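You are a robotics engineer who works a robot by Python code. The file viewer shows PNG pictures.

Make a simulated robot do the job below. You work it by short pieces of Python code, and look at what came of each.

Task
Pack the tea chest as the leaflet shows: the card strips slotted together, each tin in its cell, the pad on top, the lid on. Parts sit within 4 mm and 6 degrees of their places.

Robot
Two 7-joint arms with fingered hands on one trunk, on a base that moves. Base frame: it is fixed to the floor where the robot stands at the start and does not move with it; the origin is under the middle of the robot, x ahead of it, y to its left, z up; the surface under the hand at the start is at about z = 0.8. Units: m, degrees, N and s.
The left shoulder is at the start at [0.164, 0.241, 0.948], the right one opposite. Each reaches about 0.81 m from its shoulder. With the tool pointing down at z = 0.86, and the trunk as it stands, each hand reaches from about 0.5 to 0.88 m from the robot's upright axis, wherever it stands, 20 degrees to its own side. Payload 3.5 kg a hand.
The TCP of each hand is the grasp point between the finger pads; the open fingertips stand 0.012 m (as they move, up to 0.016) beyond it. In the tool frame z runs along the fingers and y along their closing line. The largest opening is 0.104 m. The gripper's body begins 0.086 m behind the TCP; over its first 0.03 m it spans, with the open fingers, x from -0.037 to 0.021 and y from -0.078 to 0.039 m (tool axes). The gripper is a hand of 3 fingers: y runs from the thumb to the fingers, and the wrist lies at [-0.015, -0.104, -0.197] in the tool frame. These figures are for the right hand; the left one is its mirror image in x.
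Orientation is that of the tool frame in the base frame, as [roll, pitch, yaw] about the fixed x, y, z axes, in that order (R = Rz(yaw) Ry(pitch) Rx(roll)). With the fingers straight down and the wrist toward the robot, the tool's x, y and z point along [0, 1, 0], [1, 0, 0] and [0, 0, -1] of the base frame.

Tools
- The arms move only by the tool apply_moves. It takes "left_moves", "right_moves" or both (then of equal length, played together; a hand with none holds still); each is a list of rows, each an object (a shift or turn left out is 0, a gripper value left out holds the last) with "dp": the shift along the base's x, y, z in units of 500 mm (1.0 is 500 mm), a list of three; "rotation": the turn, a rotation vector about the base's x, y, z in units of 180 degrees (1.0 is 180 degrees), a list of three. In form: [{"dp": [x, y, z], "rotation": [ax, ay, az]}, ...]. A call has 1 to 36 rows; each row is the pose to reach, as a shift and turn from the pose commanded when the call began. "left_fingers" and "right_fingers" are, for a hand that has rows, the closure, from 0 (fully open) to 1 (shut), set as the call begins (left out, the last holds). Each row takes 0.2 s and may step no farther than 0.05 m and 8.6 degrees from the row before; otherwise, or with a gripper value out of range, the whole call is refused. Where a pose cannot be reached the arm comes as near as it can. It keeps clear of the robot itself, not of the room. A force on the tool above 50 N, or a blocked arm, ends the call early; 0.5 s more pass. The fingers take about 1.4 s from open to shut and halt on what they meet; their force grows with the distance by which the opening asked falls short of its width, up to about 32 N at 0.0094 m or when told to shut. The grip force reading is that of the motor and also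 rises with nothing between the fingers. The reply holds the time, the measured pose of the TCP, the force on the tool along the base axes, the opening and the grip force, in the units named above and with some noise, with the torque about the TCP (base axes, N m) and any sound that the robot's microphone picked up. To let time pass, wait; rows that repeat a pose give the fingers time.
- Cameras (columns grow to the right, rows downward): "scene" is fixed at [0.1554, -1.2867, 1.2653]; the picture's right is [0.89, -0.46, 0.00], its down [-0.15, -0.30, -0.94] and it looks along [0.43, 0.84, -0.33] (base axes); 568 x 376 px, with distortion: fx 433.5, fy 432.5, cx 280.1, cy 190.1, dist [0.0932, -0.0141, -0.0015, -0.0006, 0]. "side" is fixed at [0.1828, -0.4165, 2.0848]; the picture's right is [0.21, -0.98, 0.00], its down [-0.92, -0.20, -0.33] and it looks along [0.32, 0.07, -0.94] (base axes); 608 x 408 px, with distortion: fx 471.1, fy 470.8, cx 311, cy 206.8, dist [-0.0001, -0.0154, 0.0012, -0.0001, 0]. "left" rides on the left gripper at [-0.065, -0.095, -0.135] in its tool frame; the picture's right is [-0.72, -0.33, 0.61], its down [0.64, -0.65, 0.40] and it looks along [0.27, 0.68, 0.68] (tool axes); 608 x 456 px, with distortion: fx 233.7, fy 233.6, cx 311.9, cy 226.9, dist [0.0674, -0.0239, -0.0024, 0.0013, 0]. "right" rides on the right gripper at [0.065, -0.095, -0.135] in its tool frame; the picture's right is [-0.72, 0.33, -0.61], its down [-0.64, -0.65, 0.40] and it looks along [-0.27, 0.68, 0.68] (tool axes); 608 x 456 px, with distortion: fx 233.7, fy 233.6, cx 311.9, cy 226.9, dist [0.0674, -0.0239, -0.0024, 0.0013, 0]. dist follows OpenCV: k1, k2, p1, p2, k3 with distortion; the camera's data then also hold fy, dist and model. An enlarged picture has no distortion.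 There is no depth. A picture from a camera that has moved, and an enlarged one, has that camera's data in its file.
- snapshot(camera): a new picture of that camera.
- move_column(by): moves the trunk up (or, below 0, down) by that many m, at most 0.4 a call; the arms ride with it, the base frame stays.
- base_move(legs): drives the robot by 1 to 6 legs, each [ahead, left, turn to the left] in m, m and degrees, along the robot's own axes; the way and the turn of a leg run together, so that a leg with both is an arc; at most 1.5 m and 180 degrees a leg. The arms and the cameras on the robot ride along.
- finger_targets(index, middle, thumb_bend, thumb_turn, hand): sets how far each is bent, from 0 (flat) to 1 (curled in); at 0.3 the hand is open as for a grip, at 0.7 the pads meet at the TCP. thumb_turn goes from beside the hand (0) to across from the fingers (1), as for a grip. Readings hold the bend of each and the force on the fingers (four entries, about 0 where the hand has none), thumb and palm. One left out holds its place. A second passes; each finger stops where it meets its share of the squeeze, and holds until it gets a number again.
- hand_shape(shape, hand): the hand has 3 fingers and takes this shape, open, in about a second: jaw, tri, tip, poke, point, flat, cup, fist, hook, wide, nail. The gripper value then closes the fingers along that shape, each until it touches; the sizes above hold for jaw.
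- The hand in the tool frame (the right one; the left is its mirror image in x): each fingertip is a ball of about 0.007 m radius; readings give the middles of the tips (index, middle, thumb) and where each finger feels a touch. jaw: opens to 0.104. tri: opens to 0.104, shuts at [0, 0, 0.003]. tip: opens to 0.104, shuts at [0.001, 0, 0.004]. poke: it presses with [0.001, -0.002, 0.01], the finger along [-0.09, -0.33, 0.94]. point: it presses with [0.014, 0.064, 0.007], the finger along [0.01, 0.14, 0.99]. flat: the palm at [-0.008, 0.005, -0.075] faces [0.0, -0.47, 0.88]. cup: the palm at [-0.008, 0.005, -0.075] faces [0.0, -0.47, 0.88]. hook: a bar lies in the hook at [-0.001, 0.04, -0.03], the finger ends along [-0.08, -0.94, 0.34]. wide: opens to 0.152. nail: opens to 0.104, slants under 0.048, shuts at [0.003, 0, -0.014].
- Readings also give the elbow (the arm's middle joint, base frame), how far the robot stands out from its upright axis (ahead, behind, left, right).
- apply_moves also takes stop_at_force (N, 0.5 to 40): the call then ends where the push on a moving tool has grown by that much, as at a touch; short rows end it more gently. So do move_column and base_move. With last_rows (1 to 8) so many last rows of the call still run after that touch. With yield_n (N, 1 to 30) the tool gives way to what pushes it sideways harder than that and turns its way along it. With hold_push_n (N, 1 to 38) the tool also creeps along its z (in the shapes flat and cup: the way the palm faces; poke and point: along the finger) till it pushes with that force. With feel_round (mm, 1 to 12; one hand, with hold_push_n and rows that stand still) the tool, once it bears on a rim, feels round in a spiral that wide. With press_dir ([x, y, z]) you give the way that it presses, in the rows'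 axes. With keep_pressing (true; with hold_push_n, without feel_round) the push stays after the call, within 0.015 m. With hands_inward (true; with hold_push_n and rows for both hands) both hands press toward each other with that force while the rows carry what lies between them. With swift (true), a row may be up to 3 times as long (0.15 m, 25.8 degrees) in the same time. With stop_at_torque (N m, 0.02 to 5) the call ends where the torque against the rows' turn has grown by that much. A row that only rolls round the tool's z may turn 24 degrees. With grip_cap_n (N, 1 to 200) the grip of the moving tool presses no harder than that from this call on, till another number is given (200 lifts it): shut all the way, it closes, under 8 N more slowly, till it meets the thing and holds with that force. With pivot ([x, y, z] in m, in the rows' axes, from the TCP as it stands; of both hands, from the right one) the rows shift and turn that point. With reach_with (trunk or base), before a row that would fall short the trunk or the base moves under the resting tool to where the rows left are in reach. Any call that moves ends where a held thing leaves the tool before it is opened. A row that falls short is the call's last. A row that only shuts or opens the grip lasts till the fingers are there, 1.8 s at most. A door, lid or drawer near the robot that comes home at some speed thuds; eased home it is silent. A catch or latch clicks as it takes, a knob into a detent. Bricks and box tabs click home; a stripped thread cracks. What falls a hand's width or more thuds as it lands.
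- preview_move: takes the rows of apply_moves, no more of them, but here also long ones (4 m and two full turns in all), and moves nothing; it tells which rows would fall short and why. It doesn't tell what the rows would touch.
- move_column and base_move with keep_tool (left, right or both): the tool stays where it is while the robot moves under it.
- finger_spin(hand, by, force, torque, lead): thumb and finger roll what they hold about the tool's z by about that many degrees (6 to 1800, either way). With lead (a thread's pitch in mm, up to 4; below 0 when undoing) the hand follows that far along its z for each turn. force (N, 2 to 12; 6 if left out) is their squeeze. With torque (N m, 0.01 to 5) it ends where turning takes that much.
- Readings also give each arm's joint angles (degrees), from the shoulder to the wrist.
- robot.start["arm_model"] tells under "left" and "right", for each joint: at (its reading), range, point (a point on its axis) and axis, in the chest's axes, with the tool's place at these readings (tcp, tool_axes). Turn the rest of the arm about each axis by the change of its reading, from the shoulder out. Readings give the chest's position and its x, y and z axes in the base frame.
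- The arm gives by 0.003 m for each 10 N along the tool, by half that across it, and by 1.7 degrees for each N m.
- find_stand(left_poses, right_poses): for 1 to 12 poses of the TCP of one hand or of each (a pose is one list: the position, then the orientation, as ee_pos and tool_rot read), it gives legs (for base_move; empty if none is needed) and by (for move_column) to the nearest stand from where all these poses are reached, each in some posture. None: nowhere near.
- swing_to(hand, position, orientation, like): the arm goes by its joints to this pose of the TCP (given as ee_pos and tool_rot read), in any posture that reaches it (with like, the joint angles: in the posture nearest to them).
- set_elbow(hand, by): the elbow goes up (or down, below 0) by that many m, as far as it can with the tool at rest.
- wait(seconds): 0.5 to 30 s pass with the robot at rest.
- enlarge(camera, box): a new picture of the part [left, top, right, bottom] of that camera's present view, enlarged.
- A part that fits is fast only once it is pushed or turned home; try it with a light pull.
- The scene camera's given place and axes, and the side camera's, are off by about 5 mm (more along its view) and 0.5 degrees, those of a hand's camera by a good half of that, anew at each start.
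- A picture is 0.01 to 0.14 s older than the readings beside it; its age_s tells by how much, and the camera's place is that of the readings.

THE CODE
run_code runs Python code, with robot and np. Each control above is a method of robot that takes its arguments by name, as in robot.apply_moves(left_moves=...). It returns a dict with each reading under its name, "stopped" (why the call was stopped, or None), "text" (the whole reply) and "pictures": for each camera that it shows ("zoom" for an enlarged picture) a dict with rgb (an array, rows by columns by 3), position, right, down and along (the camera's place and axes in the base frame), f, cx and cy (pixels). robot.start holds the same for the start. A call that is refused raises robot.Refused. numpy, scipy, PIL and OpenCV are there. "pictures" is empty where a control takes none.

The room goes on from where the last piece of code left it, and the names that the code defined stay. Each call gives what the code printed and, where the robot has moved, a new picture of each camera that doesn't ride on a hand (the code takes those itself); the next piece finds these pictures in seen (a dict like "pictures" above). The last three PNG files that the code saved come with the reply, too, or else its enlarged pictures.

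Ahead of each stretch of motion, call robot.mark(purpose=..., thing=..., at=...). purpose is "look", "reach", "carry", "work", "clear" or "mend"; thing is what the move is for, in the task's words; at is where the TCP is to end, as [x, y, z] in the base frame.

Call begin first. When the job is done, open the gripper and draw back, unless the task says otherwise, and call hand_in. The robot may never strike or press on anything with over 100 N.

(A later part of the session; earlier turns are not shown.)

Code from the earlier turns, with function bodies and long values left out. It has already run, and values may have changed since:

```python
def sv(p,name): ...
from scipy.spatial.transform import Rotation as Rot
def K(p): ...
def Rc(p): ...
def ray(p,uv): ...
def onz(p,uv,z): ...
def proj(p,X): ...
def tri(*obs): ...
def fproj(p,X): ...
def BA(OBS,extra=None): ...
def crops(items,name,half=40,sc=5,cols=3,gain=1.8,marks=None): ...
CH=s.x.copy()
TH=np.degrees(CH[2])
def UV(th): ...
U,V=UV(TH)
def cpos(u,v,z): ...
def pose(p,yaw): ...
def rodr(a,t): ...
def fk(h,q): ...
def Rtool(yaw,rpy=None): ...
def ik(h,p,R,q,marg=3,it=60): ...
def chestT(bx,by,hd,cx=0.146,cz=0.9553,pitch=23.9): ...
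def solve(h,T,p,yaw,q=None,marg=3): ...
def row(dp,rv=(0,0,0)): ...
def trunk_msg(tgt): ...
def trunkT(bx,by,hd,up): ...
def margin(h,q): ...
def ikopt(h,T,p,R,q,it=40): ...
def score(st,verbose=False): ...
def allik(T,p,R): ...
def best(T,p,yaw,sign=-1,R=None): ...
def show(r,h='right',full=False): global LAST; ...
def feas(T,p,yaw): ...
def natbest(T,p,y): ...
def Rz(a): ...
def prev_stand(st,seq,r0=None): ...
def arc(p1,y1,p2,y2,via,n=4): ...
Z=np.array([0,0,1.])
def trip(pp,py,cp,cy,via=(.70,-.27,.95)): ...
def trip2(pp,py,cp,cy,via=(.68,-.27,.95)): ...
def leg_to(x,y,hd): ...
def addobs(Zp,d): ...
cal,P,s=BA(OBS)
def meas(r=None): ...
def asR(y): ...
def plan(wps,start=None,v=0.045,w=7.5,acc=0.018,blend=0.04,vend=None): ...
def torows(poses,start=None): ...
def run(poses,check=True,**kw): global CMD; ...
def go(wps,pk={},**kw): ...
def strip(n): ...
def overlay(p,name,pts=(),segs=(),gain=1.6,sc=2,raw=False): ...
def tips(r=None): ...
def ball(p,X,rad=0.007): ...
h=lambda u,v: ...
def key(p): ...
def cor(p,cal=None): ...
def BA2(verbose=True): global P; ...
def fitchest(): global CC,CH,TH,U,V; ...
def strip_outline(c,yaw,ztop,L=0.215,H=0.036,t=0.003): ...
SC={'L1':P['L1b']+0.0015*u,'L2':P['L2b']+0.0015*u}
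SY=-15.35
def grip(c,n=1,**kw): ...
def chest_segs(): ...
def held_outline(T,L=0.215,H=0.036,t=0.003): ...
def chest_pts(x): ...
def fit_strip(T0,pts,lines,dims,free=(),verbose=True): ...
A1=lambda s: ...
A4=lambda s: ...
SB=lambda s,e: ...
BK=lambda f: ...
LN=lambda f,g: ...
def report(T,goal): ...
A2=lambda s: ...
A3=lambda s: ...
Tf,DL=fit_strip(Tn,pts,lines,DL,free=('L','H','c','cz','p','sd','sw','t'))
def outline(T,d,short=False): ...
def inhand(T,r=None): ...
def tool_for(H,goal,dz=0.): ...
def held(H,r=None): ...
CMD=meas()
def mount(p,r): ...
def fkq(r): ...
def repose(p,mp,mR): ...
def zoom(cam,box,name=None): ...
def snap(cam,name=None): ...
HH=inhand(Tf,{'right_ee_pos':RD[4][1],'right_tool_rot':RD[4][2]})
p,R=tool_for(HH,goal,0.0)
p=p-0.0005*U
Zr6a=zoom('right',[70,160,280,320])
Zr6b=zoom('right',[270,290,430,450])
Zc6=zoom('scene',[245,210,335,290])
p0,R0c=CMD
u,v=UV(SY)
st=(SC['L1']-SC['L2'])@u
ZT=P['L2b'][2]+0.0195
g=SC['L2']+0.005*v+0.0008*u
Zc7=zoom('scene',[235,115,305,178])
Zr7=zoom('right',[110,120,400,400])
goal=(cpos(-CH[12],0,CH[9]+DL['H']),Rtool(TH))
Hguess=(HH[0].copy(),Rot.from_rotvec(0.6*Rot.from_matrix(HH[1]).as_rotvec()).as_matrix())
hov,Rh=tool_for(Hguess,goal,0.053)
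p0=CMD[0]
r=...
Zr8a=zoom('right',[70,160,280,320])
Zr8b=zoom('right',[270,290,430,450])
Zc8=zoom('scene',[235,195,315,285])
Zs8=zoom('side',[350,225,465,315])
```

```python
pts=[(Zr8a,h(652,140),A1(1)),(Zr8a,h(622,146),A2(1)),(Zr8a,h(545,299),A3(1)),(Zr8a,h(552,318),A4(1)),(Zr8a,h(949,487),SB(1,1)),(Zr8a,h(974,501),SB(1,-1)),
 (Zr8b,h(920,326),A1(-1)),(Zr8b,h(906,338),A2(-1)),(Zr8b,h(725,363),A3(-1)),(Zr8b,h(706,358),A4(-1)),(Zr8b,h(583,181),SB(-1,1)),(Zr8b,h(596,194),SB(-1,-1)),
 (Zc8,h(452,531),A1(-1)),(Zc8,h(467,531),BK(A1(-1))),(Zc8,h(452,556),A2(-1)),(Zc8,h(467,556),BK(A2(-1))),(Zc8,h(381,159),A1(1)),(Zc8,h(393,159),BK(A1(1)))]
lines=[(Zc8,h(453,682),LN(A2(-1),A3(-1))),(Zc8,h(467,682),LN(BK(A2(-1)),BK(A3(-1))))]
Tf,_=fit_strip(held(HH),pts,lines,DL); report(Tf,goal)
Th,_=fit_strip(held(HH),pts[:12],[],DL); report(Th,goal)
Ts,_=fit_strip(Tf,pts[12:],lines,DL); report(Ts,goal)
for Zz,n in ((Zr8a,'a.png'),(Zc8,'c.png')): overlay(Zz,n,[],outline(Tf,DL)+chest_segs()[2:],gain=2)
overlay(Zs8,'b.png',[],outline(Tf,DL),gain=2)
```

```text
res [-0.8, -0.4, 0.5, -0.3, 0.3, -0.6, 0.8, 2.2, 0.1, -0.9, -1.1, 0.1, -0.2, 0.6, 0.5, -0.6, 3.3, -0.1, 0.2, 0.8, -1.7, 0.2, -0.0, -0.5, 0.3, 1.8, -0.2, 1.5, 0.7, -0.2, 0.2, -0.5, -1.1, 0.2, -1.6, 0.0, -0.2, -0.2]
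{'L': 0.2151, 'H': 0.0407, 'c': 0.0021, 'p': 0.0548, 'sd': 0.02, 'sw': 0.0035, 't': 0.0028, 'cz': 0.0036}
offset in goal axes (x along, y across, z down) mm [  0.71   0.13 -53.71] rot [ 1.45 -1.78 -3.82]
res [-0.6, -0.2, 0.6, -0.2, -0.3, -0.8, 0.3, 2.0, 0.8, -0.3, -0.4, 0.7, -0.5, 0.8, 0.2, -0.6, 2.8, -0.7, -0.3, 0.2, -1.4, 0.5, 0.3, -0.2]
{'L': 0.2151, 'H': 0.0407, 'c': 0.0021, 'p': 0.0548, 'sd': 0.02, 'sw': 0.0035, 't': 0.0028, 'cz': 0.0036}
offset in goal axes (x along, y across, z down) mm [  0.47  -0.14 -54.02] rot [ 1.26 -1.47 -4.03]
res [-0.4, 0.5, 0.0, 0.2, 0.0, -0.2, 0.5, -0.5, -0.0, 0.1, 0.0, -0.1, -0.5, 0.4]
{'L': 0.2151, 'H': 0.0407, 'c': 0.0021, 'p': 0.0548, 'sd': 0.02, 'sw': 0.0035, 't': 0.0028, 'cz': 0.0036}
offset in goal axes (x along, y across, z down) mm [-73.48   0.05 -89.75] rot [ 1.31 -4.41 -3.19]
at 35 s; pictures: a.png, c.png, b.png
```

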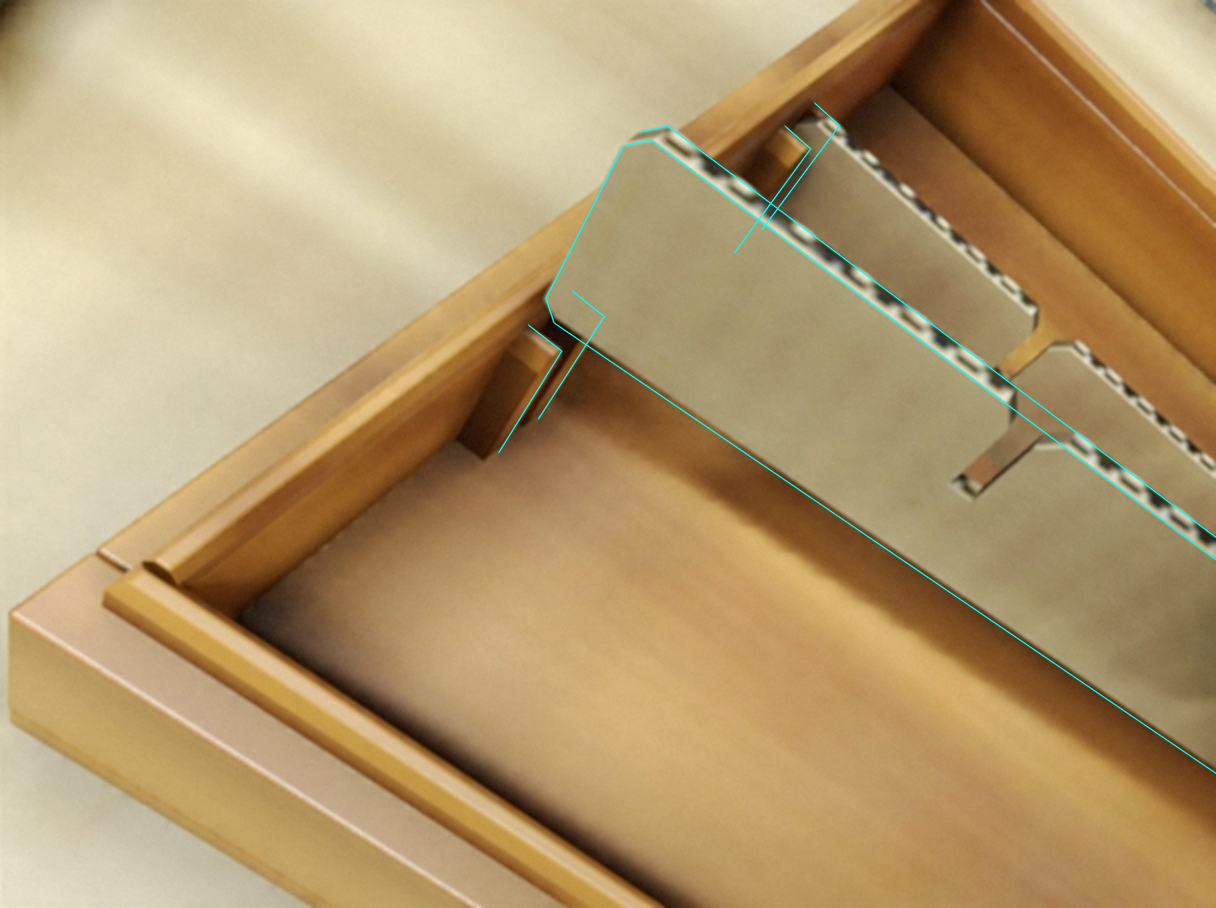

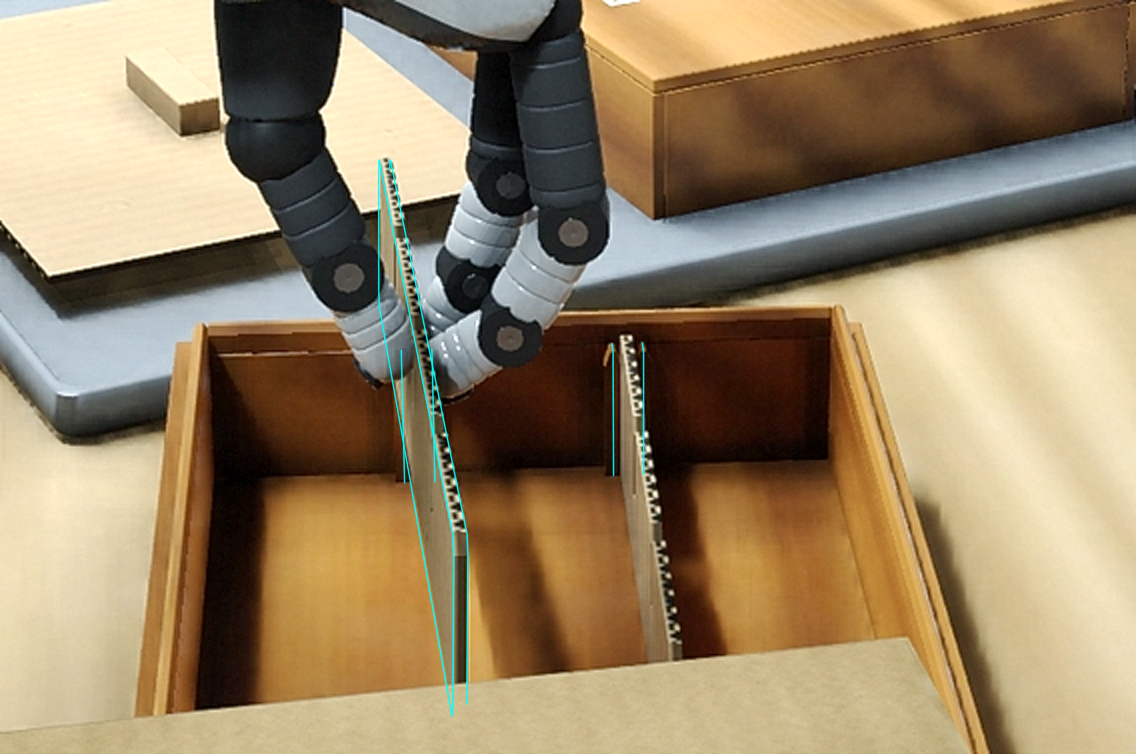

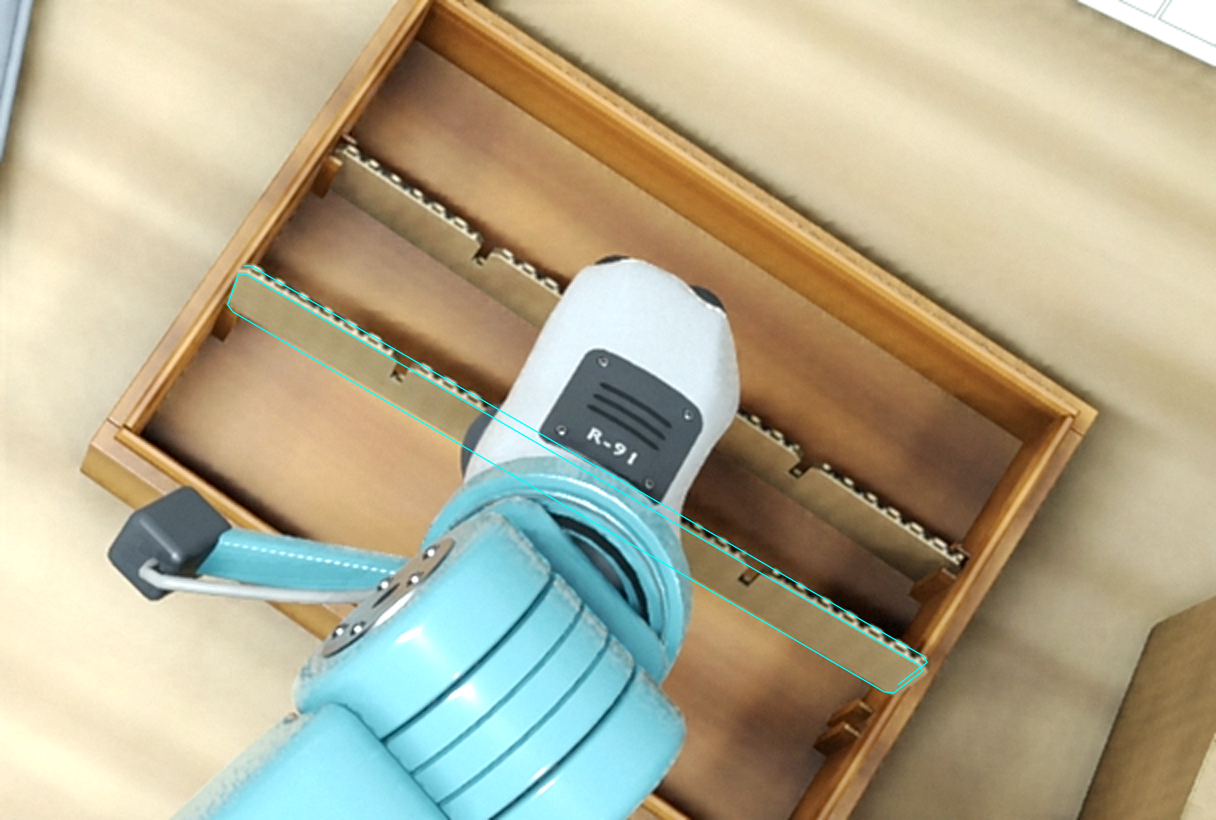

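```python
HH=inhand(Tf); HH2=HH; print(HH[0],np.degrees(Rot.from_matrix(HH[1]).as_rotvec()))
CMD=meas()
p,R=tool_for(HH,goal,0.0)
ps_=plan([(p+0.0475*Z,R)],v=0.012,w=2.0,acc=0.006)
ps_+=plan([(p-0.001*Z,R)],start=ps_[-1],v=0.005,acc=0.002,vend=0.003)
r=run(ps_,stop_at_force=4)
report(held(HH),goal)
Zr9a=zoom('right',[70,160,280,320]); Zr9b=zoom('right',[270,290,430,450]); Zc9=zoom('scene',[235,195,315,285])
for Zz,n in ((Zr9a,'a.png'),(Zr9b,'b.png'),(Zc9,'c.png')): overlay(Zz,n,[],outline(goal,DL),gain=2)
```

```text
[-0.0066  0.0004 -0.0054] [ 3.7238 -0.0126 -2.7587]
t 37.4 stop: stopped in row 11 (right hand): the force on the tool changed by as much as was asked; the commanded pose now lies on the row's line, as far along as the tool got | pos [0.4599, -0.5898, 0.8798] rot [176.1, -0.2, 63.6] F [-0.4, -0.3, 0.4] w 0.0 gf 15.1 q [120, 140, -105, 84, 83, -47, -13]
   err mm [ 0.6 -0.8 35.9] deg [ 0.01 -0.2  -0.16] rows 17 | ["right joints allow a turn about the tool's z of: [150.0, -60.0]", "stopped in row 11 (right hand): the force on the tool changed by as much as was asked; the commanded pose now lies on the row's line, as far along as the tool got"]
offset in goal axes (x along, y across, z down) mm [ -0.53   0.85 -34.89] rot [-0.18  0.09  0.16]
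at 37 s; pictures: scene, side, a.png, b.png, c.png
```

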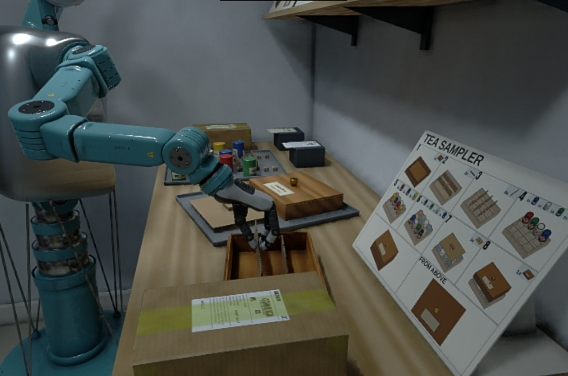

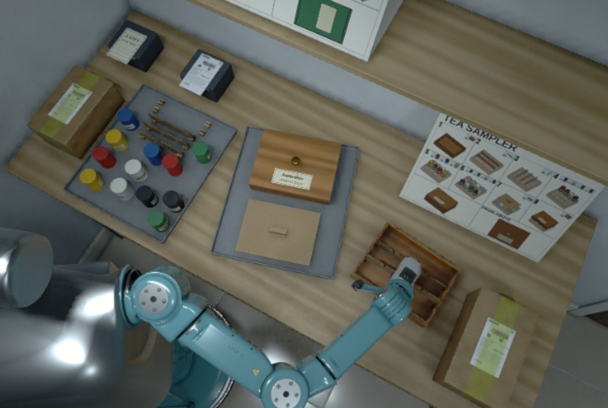

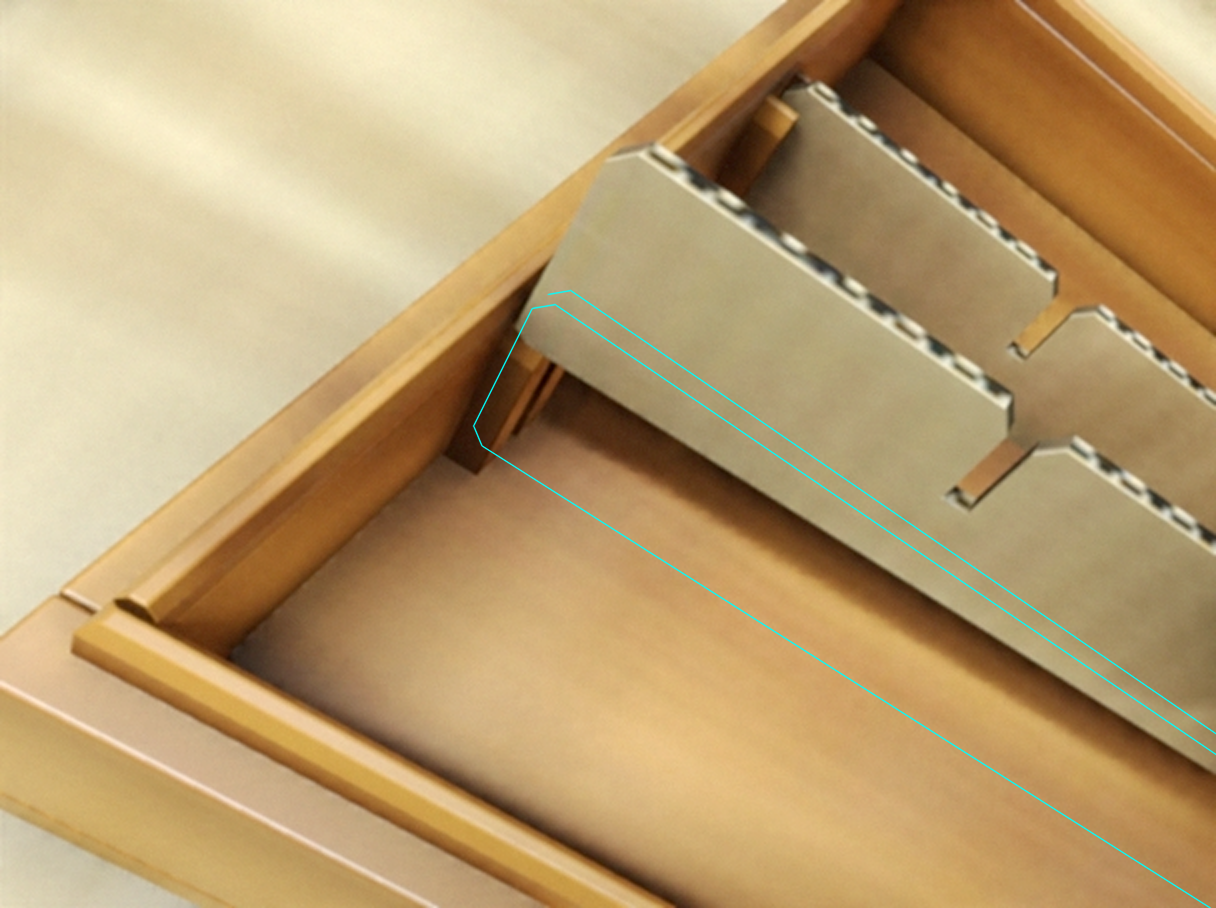

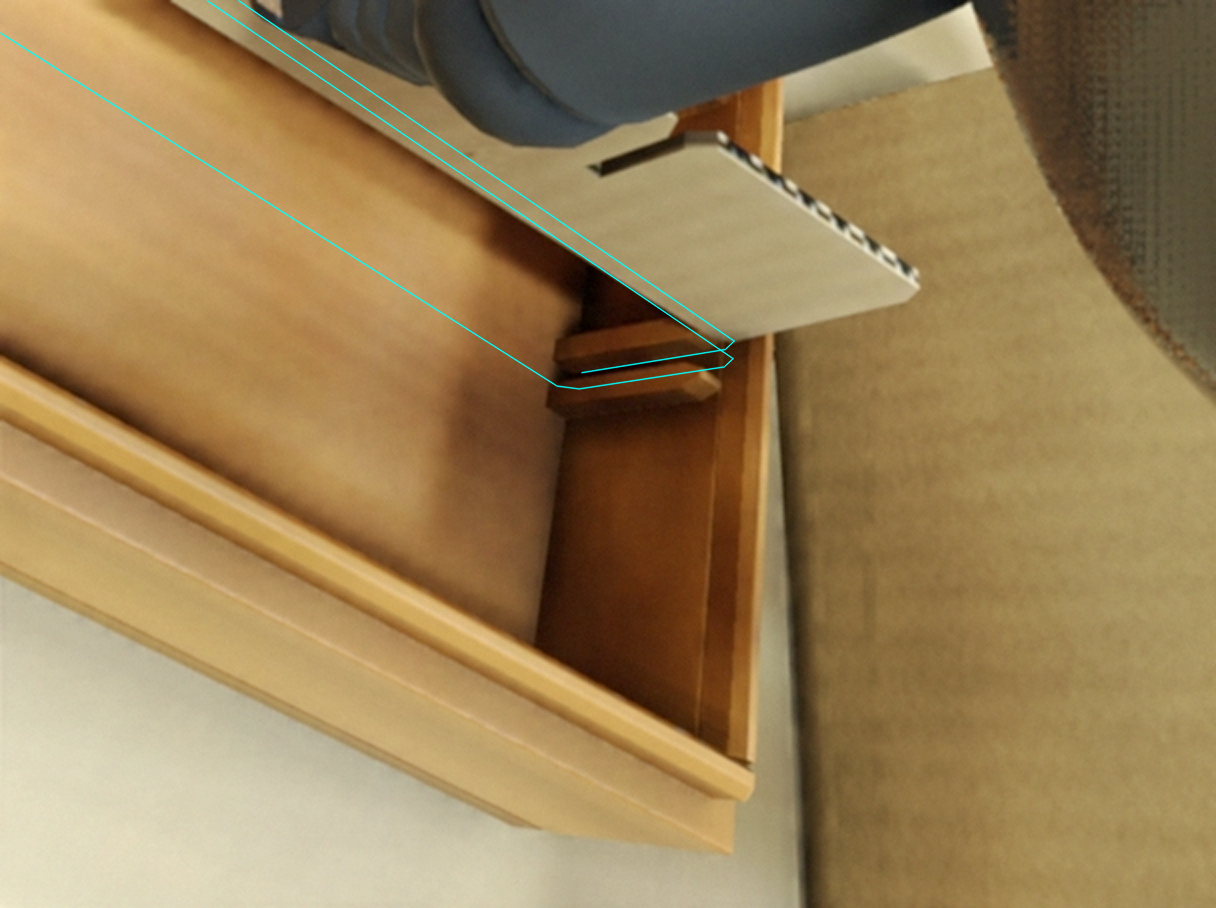

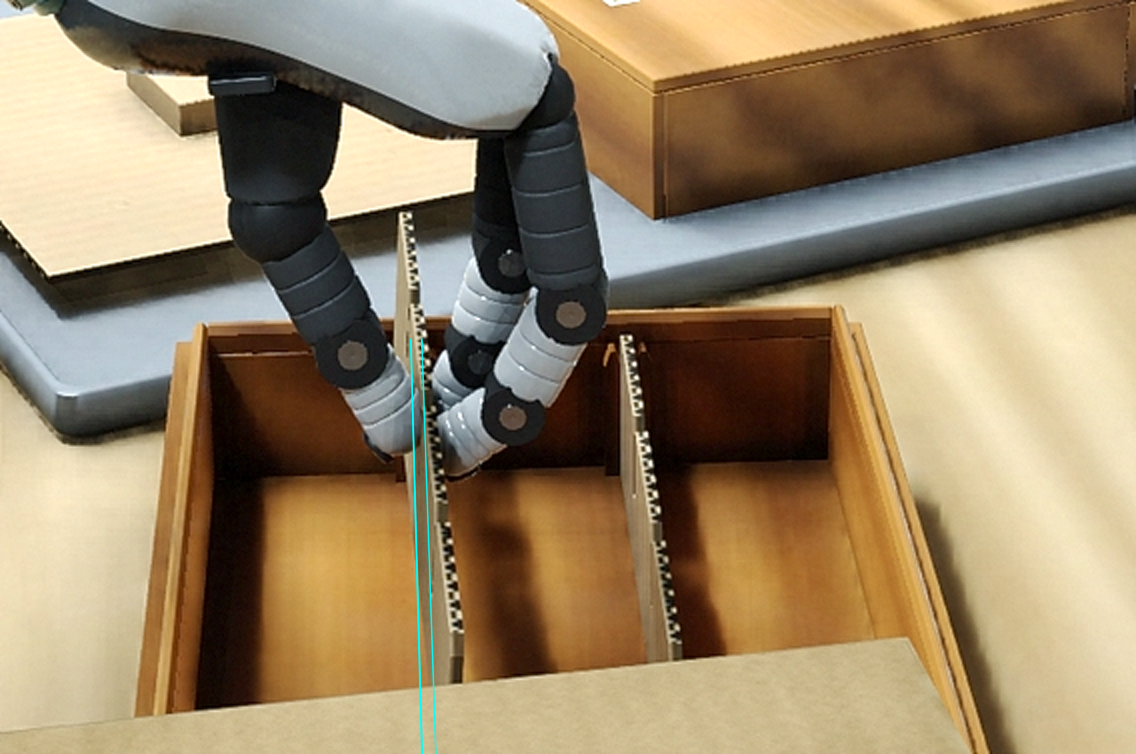

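```python
print(LAST['right_fingertips'],LAST['right_finger forces'],LAST['right_torque'])
pts=[(Zr9a,h(640,153),A1(1)),(Zr9a,h(608,160),A2(1)),(Zr9a,h(517,325),A3(1)),(Zr9a,h(524,343),A4(1)),(Zr9a,h(945,497),SB(1,1)),(Zr9a,h(970,511),SB(1,-1)),
 (Zr9b,h(920,287),A1(-1)),(Zr9b,h(906,301),A2(-1)),(Zr9b,h(588,165),SB(-1,1)),(Zr9b,h(601,177),SB(-1,-1)),
 (Zc9,h(450,632),A1(-1)),(Zc9,h(465,632),BK(A1(-1))),(Zc9,h(450,657),A2(-1)),(Zc9,h(464,657),BK(A2(-1))),(Zc9,h(399,212),A1(1)),(Zc9,h(411,212),BK(A1(1)))]
lines=[(Zr9b,h(780,330),LN(A2(-1),A3(-1))),(Zr9b,h(600,268),LN(A4(1),A4(-1))),(Zr9a,h(1100,703),LN(A4(1),A4(-1)))]
Tf,_=fit_strip(held(HH),pts,lines,DL); report(Tf,goal)
H3=inhand(Tf); print(H3[0],np.degrees(Rot.from_matrix(H3[1]).as_rotvec()))
for s_ in (1,-1): print(goal[1].T@(Tf[0]+Tf[1]@np.array([s_*.105,0,DL['H']])-goal[0])*1000)
Zs9=zoom('side',[350,225,465,315]); overlay(Zs9,'a.png',[],outline(Tf,DL),gain=2)
```

```text
[[0.0065, 0.0057, 0.004], [-0.0111, 0.0071, 0.0047], [-0.0013, -0.0055, 0.0022]] [9.5, 5.0, 0.0, 0.1, 14.4, 0.0] [-0.05, 0.03, 0.01]
res [-1.5, -0.7, -0.3, -0.5, 0.8, -1.3, 1.3, 2.4, 0.5, -0.3, -0.3, 0.4, 0.4, 0.8, 1.2, -0.9, -1.3, 0.5, 0.4, -0.2, 0.3, 1.5, -0.2, 1.4, 0.3, -0.5, 0.3, -0.5, -0.1, 0.1, -0.6, 0.1, -0.4, -0.9, -0.8]
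{'L': 0.2151, 'H': 0.0407, 'c': 0.0021, 'p': 0.0548, 'sd': 0.02, 'sw': 0.0035, 't': 0.0028, 'cz': 0.0036}
offset in goal axes (x along, y across, z down) mm [ -0.74   2.11 -35.56] rot [ 3.15  0.28 -2.33]
[-0.0067  0.0018 -0.006 ] [ 7.0658  0.1764 -5.2399]
[104.3232  -4.3843   4.4995]
[-105.5008    4.1201    5.7526]
at 37 s; pictures: a.png
```

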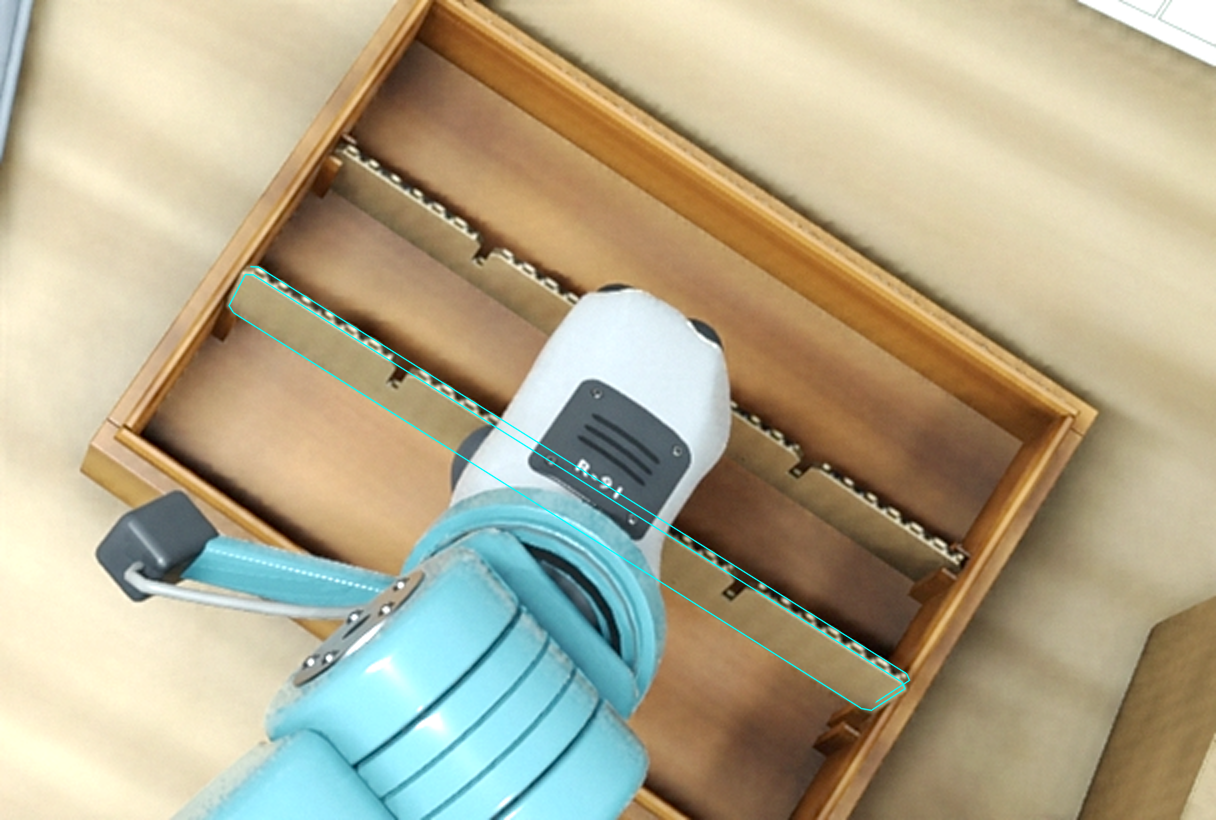

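```python
HH=H3; CMD=meas()
p,R=tool_for(HH,goal,0.0)
robot.mark(purpose='mend',thing='second long card strip',at=p.tolist())
p0,R0c=CMD
r=run([(p0+0.0025*Z,R0c)]+plan([(p+0.0395*Z,R)],start=(p0+0.0025*Z,R0c),v=0.012,w=2.0,acc=0.008))
print(LAST['right_fingertips'],LAST['right_finger forces'])
report(held(HH),goal)
Zr9a=zoom('right',[70,160,280,320]); Zr9b=zoom('right',[270,290,430,450]); Zc9=zoom('scene',[235,195,315,285])
for Zz,n in ((Zr9a,'a.png'),(Zr9b,'b.png'),(Zc9,'c.png')): overlay(Zz,n,[],outline((goal[0]+0.0395*Z,goal[1]),DL)+chest_segs()[2:],gain=2)
```

```text
t 38.5 stop: None | pos [0.4581, -0.5889, 0.8831] rot [173.2, -0.2, 61.6] F [0.0, 0.3, -0.5] w 0.0 gf 15.3 q [120, 143, -105, 87, 80, -44, -10]
   err mm [-0.7 -0.4 -0.6] deg [0.17 0.21 0.32] rows 5 | ["right joints allow a turn about the tool's z of: [160.0, -70.0]"]
[[0.0065, 0.0057, 0.004], [-0.0111, 0.0071, 0.0047], [-0.0013, -0.0055, 0.0022]] [9.4, 4.6, 0.0, 0.1, 14.0, 0.0]
offset in goal axes (x along, y across, z down) mm [ -0.64  -0.45 -38.92] rot [ 0.26  0.08 -0.32]
at 39 s; pictures: scene, side, a.png, b.png, c.png
```

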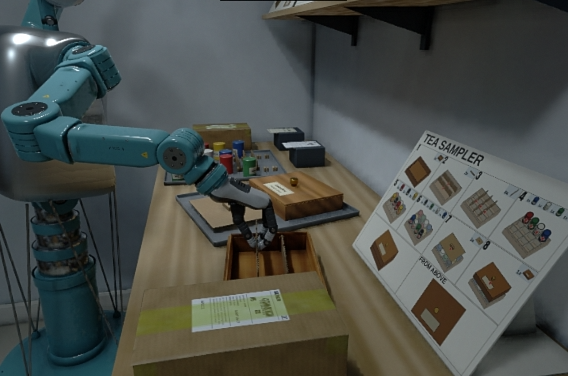

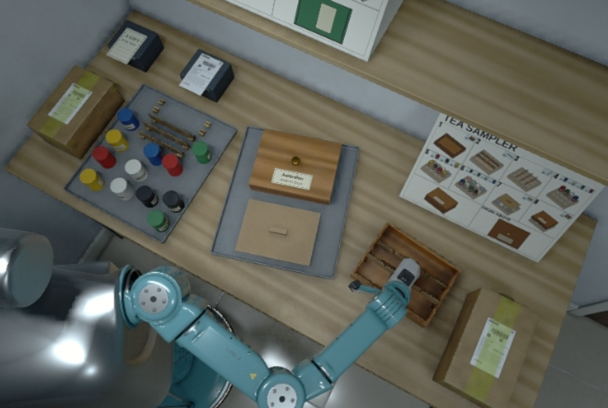

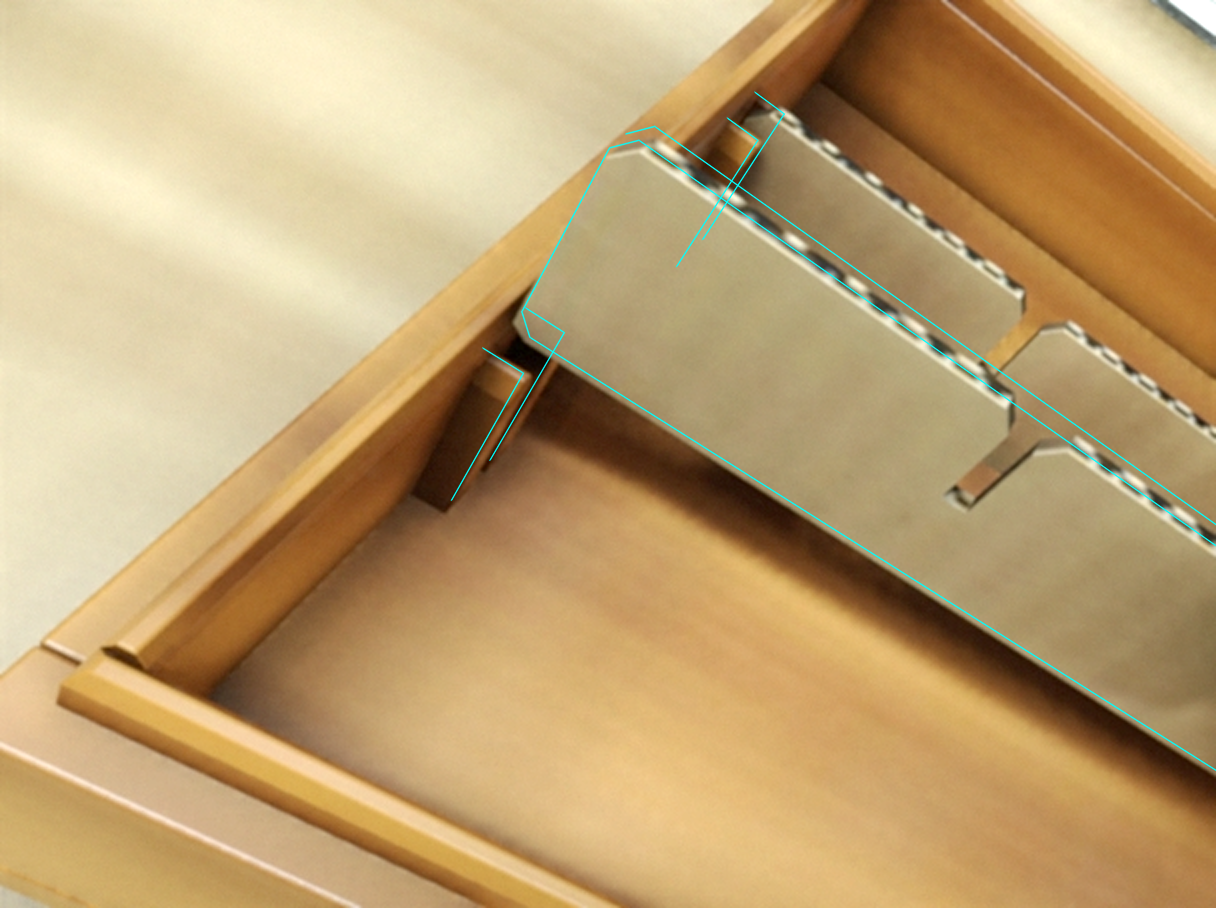

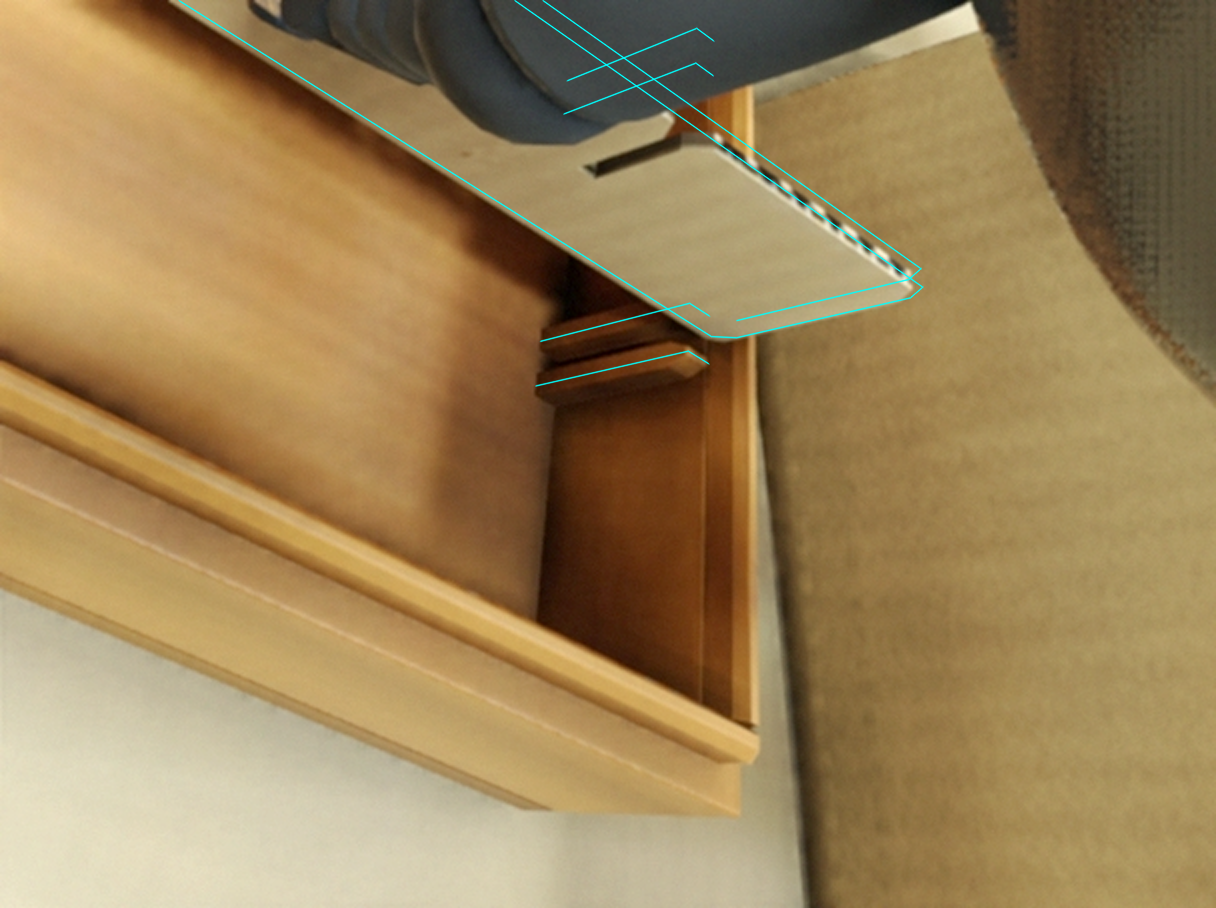

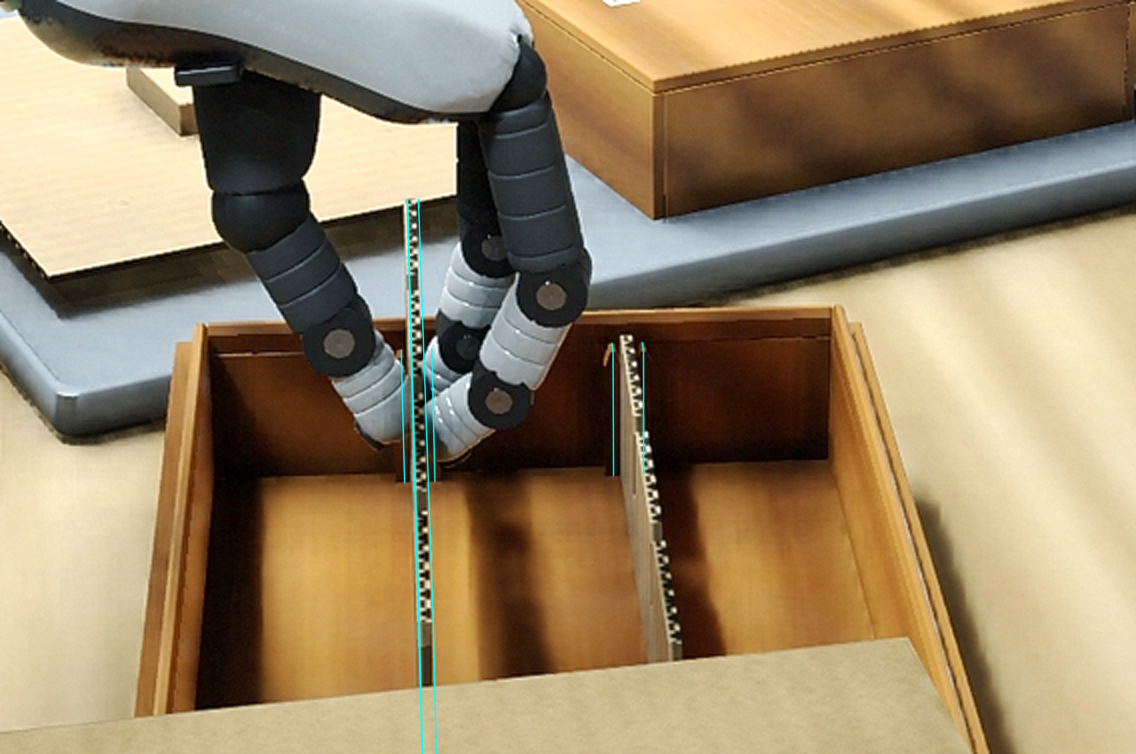

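```python
robot.mark(purpose='carry',thing='second long card strip',at=p.tolist())
r=go([(p-0.0005*Z,R)],pk=dict(v=0.005,acc=0.003,vend=0.003),stop_at_force=4)
print(LAST['right_fingertips'],LAST['right_finger forces'])
report(held(HH),goal)
Zr9a=zoom('right',[70,160,280,320]); Zr9b=zoom('right',[270,290,430,450]); Zc9=zoom('scene',[235,195,315,285])
for Zz,n in ((Zr9a,'a.png'),(Zr9b,'b.png'),(Zc9,'c.png')): overlay(Zz,n,[],outline(goal,DL),gain=2)
```

```text
t 40.8 stop: None | pos [0.4593, -0.5891, 0.8443] rot [173.2, -0.2, 61.6] F [0.4, 0.4, 0.0] w 0.0 gf 15.1 q [121, 142, -112, 83, 82, -38, -12]
   err mm [ 0.5 -0.6  0.6] deg [0.17 0.21 0.32] rows 9 | ["right joints allow a turn about the tool's z of: [0.0, -60.0]"]
[[0.0065, 0.0057, 0.004], [-0.0111, 0.0071, 0.0047], [0.0004, -0.0073, 0.003]] [9.3, 5.4, 0.0, 0.0, 13.9, 0.1]
offset in goal axes (x along, y across, z down) mm [-0.34  0.73 -0.12] rot [ 0.26  0.08 -0.32]
at 41 s; pictures: scene, side, a.png, b.png, c.png
```

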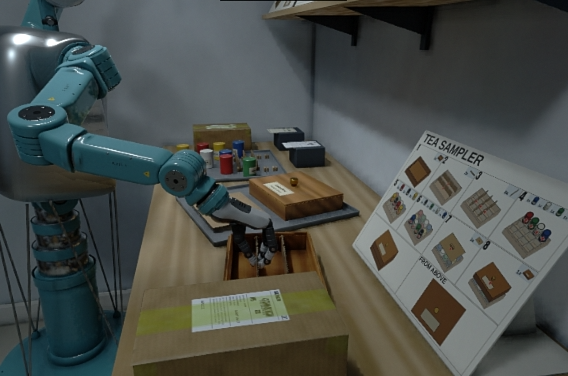

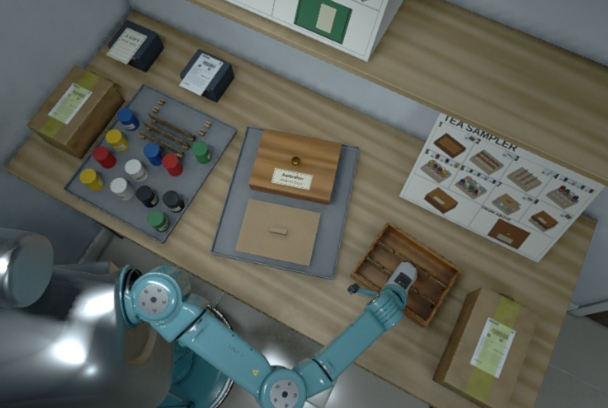

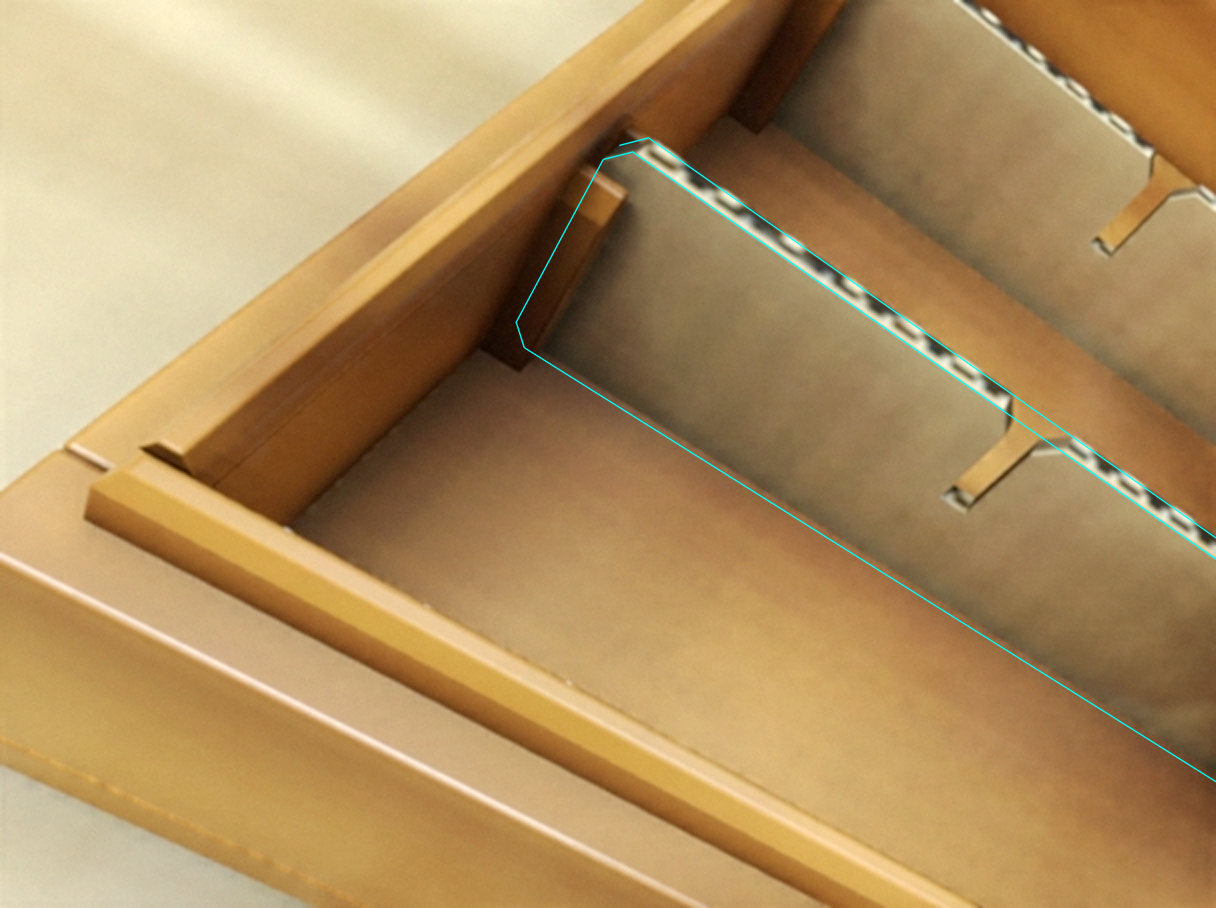

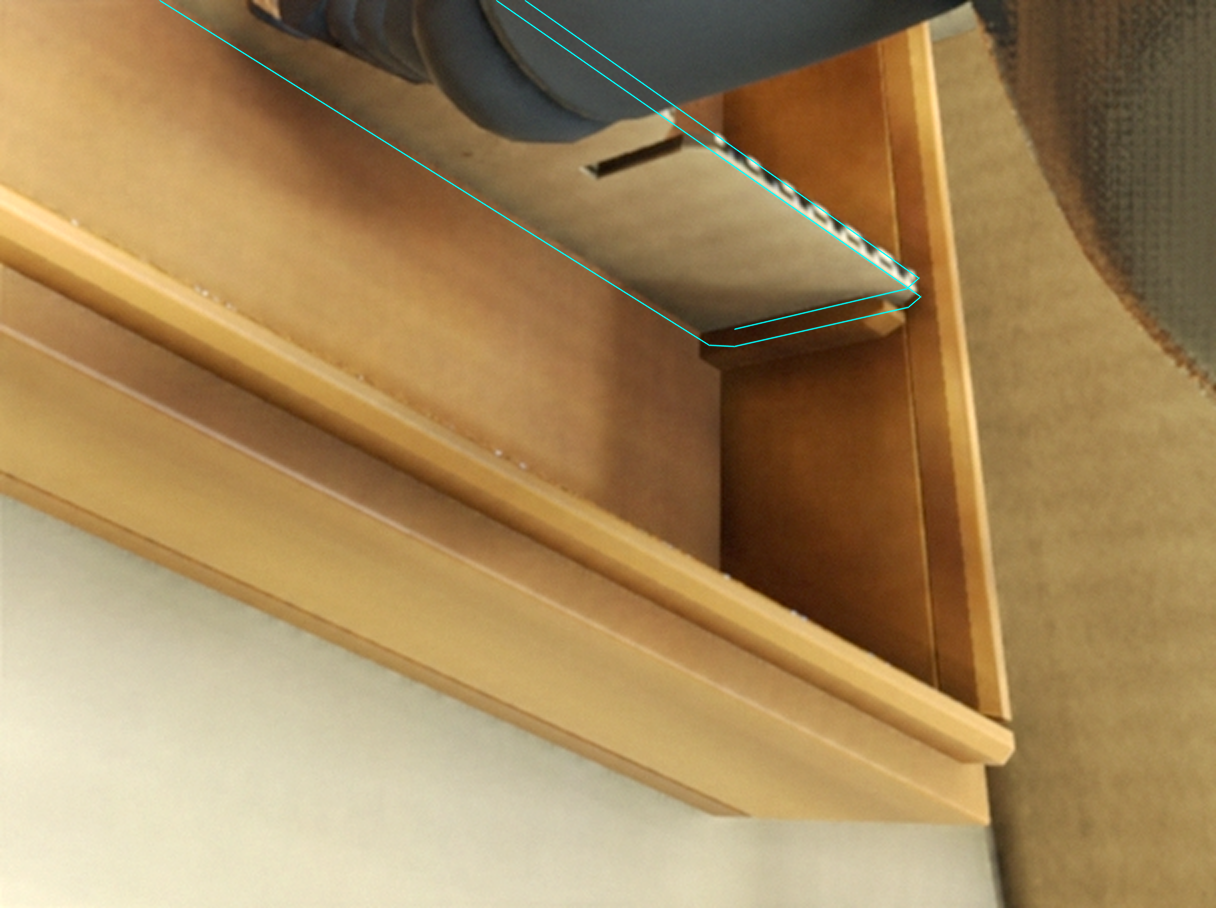

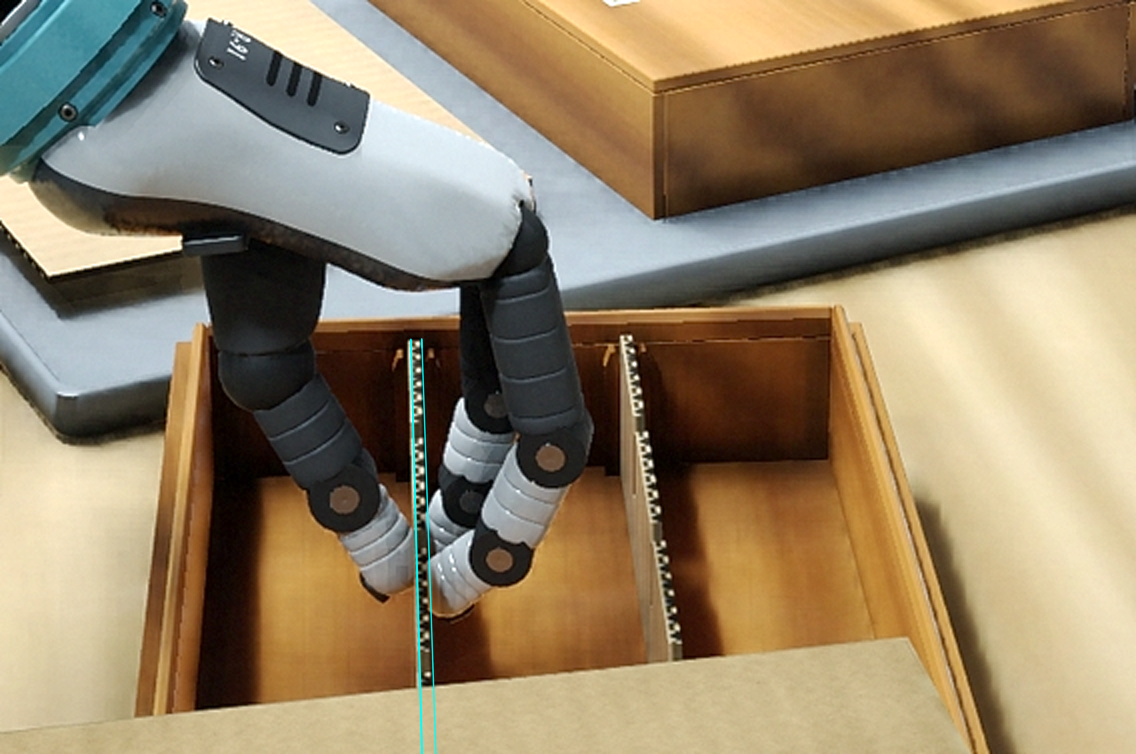

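```python
p0,R0c=CMD
robot.mark(purpose='clear',thing='second long card strip',at=(p0+0.05*Z).tolist())
r=grip(0.875)
u,v=UV(SY)
g=SC['S1']+0.002*v+0.0005*u; g[2]=ZT-0.0053
robot.mark(purpose='reach',thing='short card strip',at=g.tolist())
r=go([(p0+0.025*Z,R0c,0.005),(p0+0.085*Z,TH,0.04),([.71,-.27,.94],-20,0.25),(g+0.075*Z,SY,0.04),(g+0.022*Z,SY)],pk=dict(acc=0.012))
Zc10=zoom('scene',[230,120,300,183]); Zr10=zoom('right',[110,140,400,420])
overlay(Zc10,'a.png',[],[ball(Zc10,t) for t in tips()]+strip_outline(SC['S1'],SY,ZT,L=.16,H=.04))
overlay(Zr10,'b.png',[],sum([strip_outline(SC[n],SY,ZT,L=.16,H=.04) for n in ('S1','S2','S3')],[]),gain=2.2)
Zs10=zoom('side',[350,220,465,330]); overlay(Zs10,'c.png',[],[[cpos(s*CH[12],j*0.055,0.83),cpos(s*CH[12],j*0.055,0.8503)] for s in (1,-1) for j in (-1,0,1)],gain=2)
```

```text
t 42.0 stop: None | pos [0.4592, -0.5891, 0.8438] rot [173.3, -0.2, 61.6] F [0.1, 0.1, 0.1] w 0.0124 gf 0.2 q [121, 142, -112, 83, 82, -38, -12]
   tips [[0.0068, 0.0142, 0.0042], [-0.011, 0.0144, 0.004], [-0.0001, -0.0136, 0.004]] ff [0.1, 0.0, 0.0, 0.1, 0.0, 0.0]
t 47.4 stop: None | pos [0.7779, 0.1511, 0.862] rot [180.0, 0.1, 74.6] F [0.0, 0.6, -0.9] w 0.013 gf 0.1 q [94, 19, -106, 72, 52, -74, 98]
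   err mm [-0.8  1.1  0.3] deg [-0.1   0.03 -0.05] rows 25 | ["right joints allow a turn about the tool's z of: [40.0, -60.0]"]
at 47 s; pictures: scene, side, a.png, b.png, c.png
```

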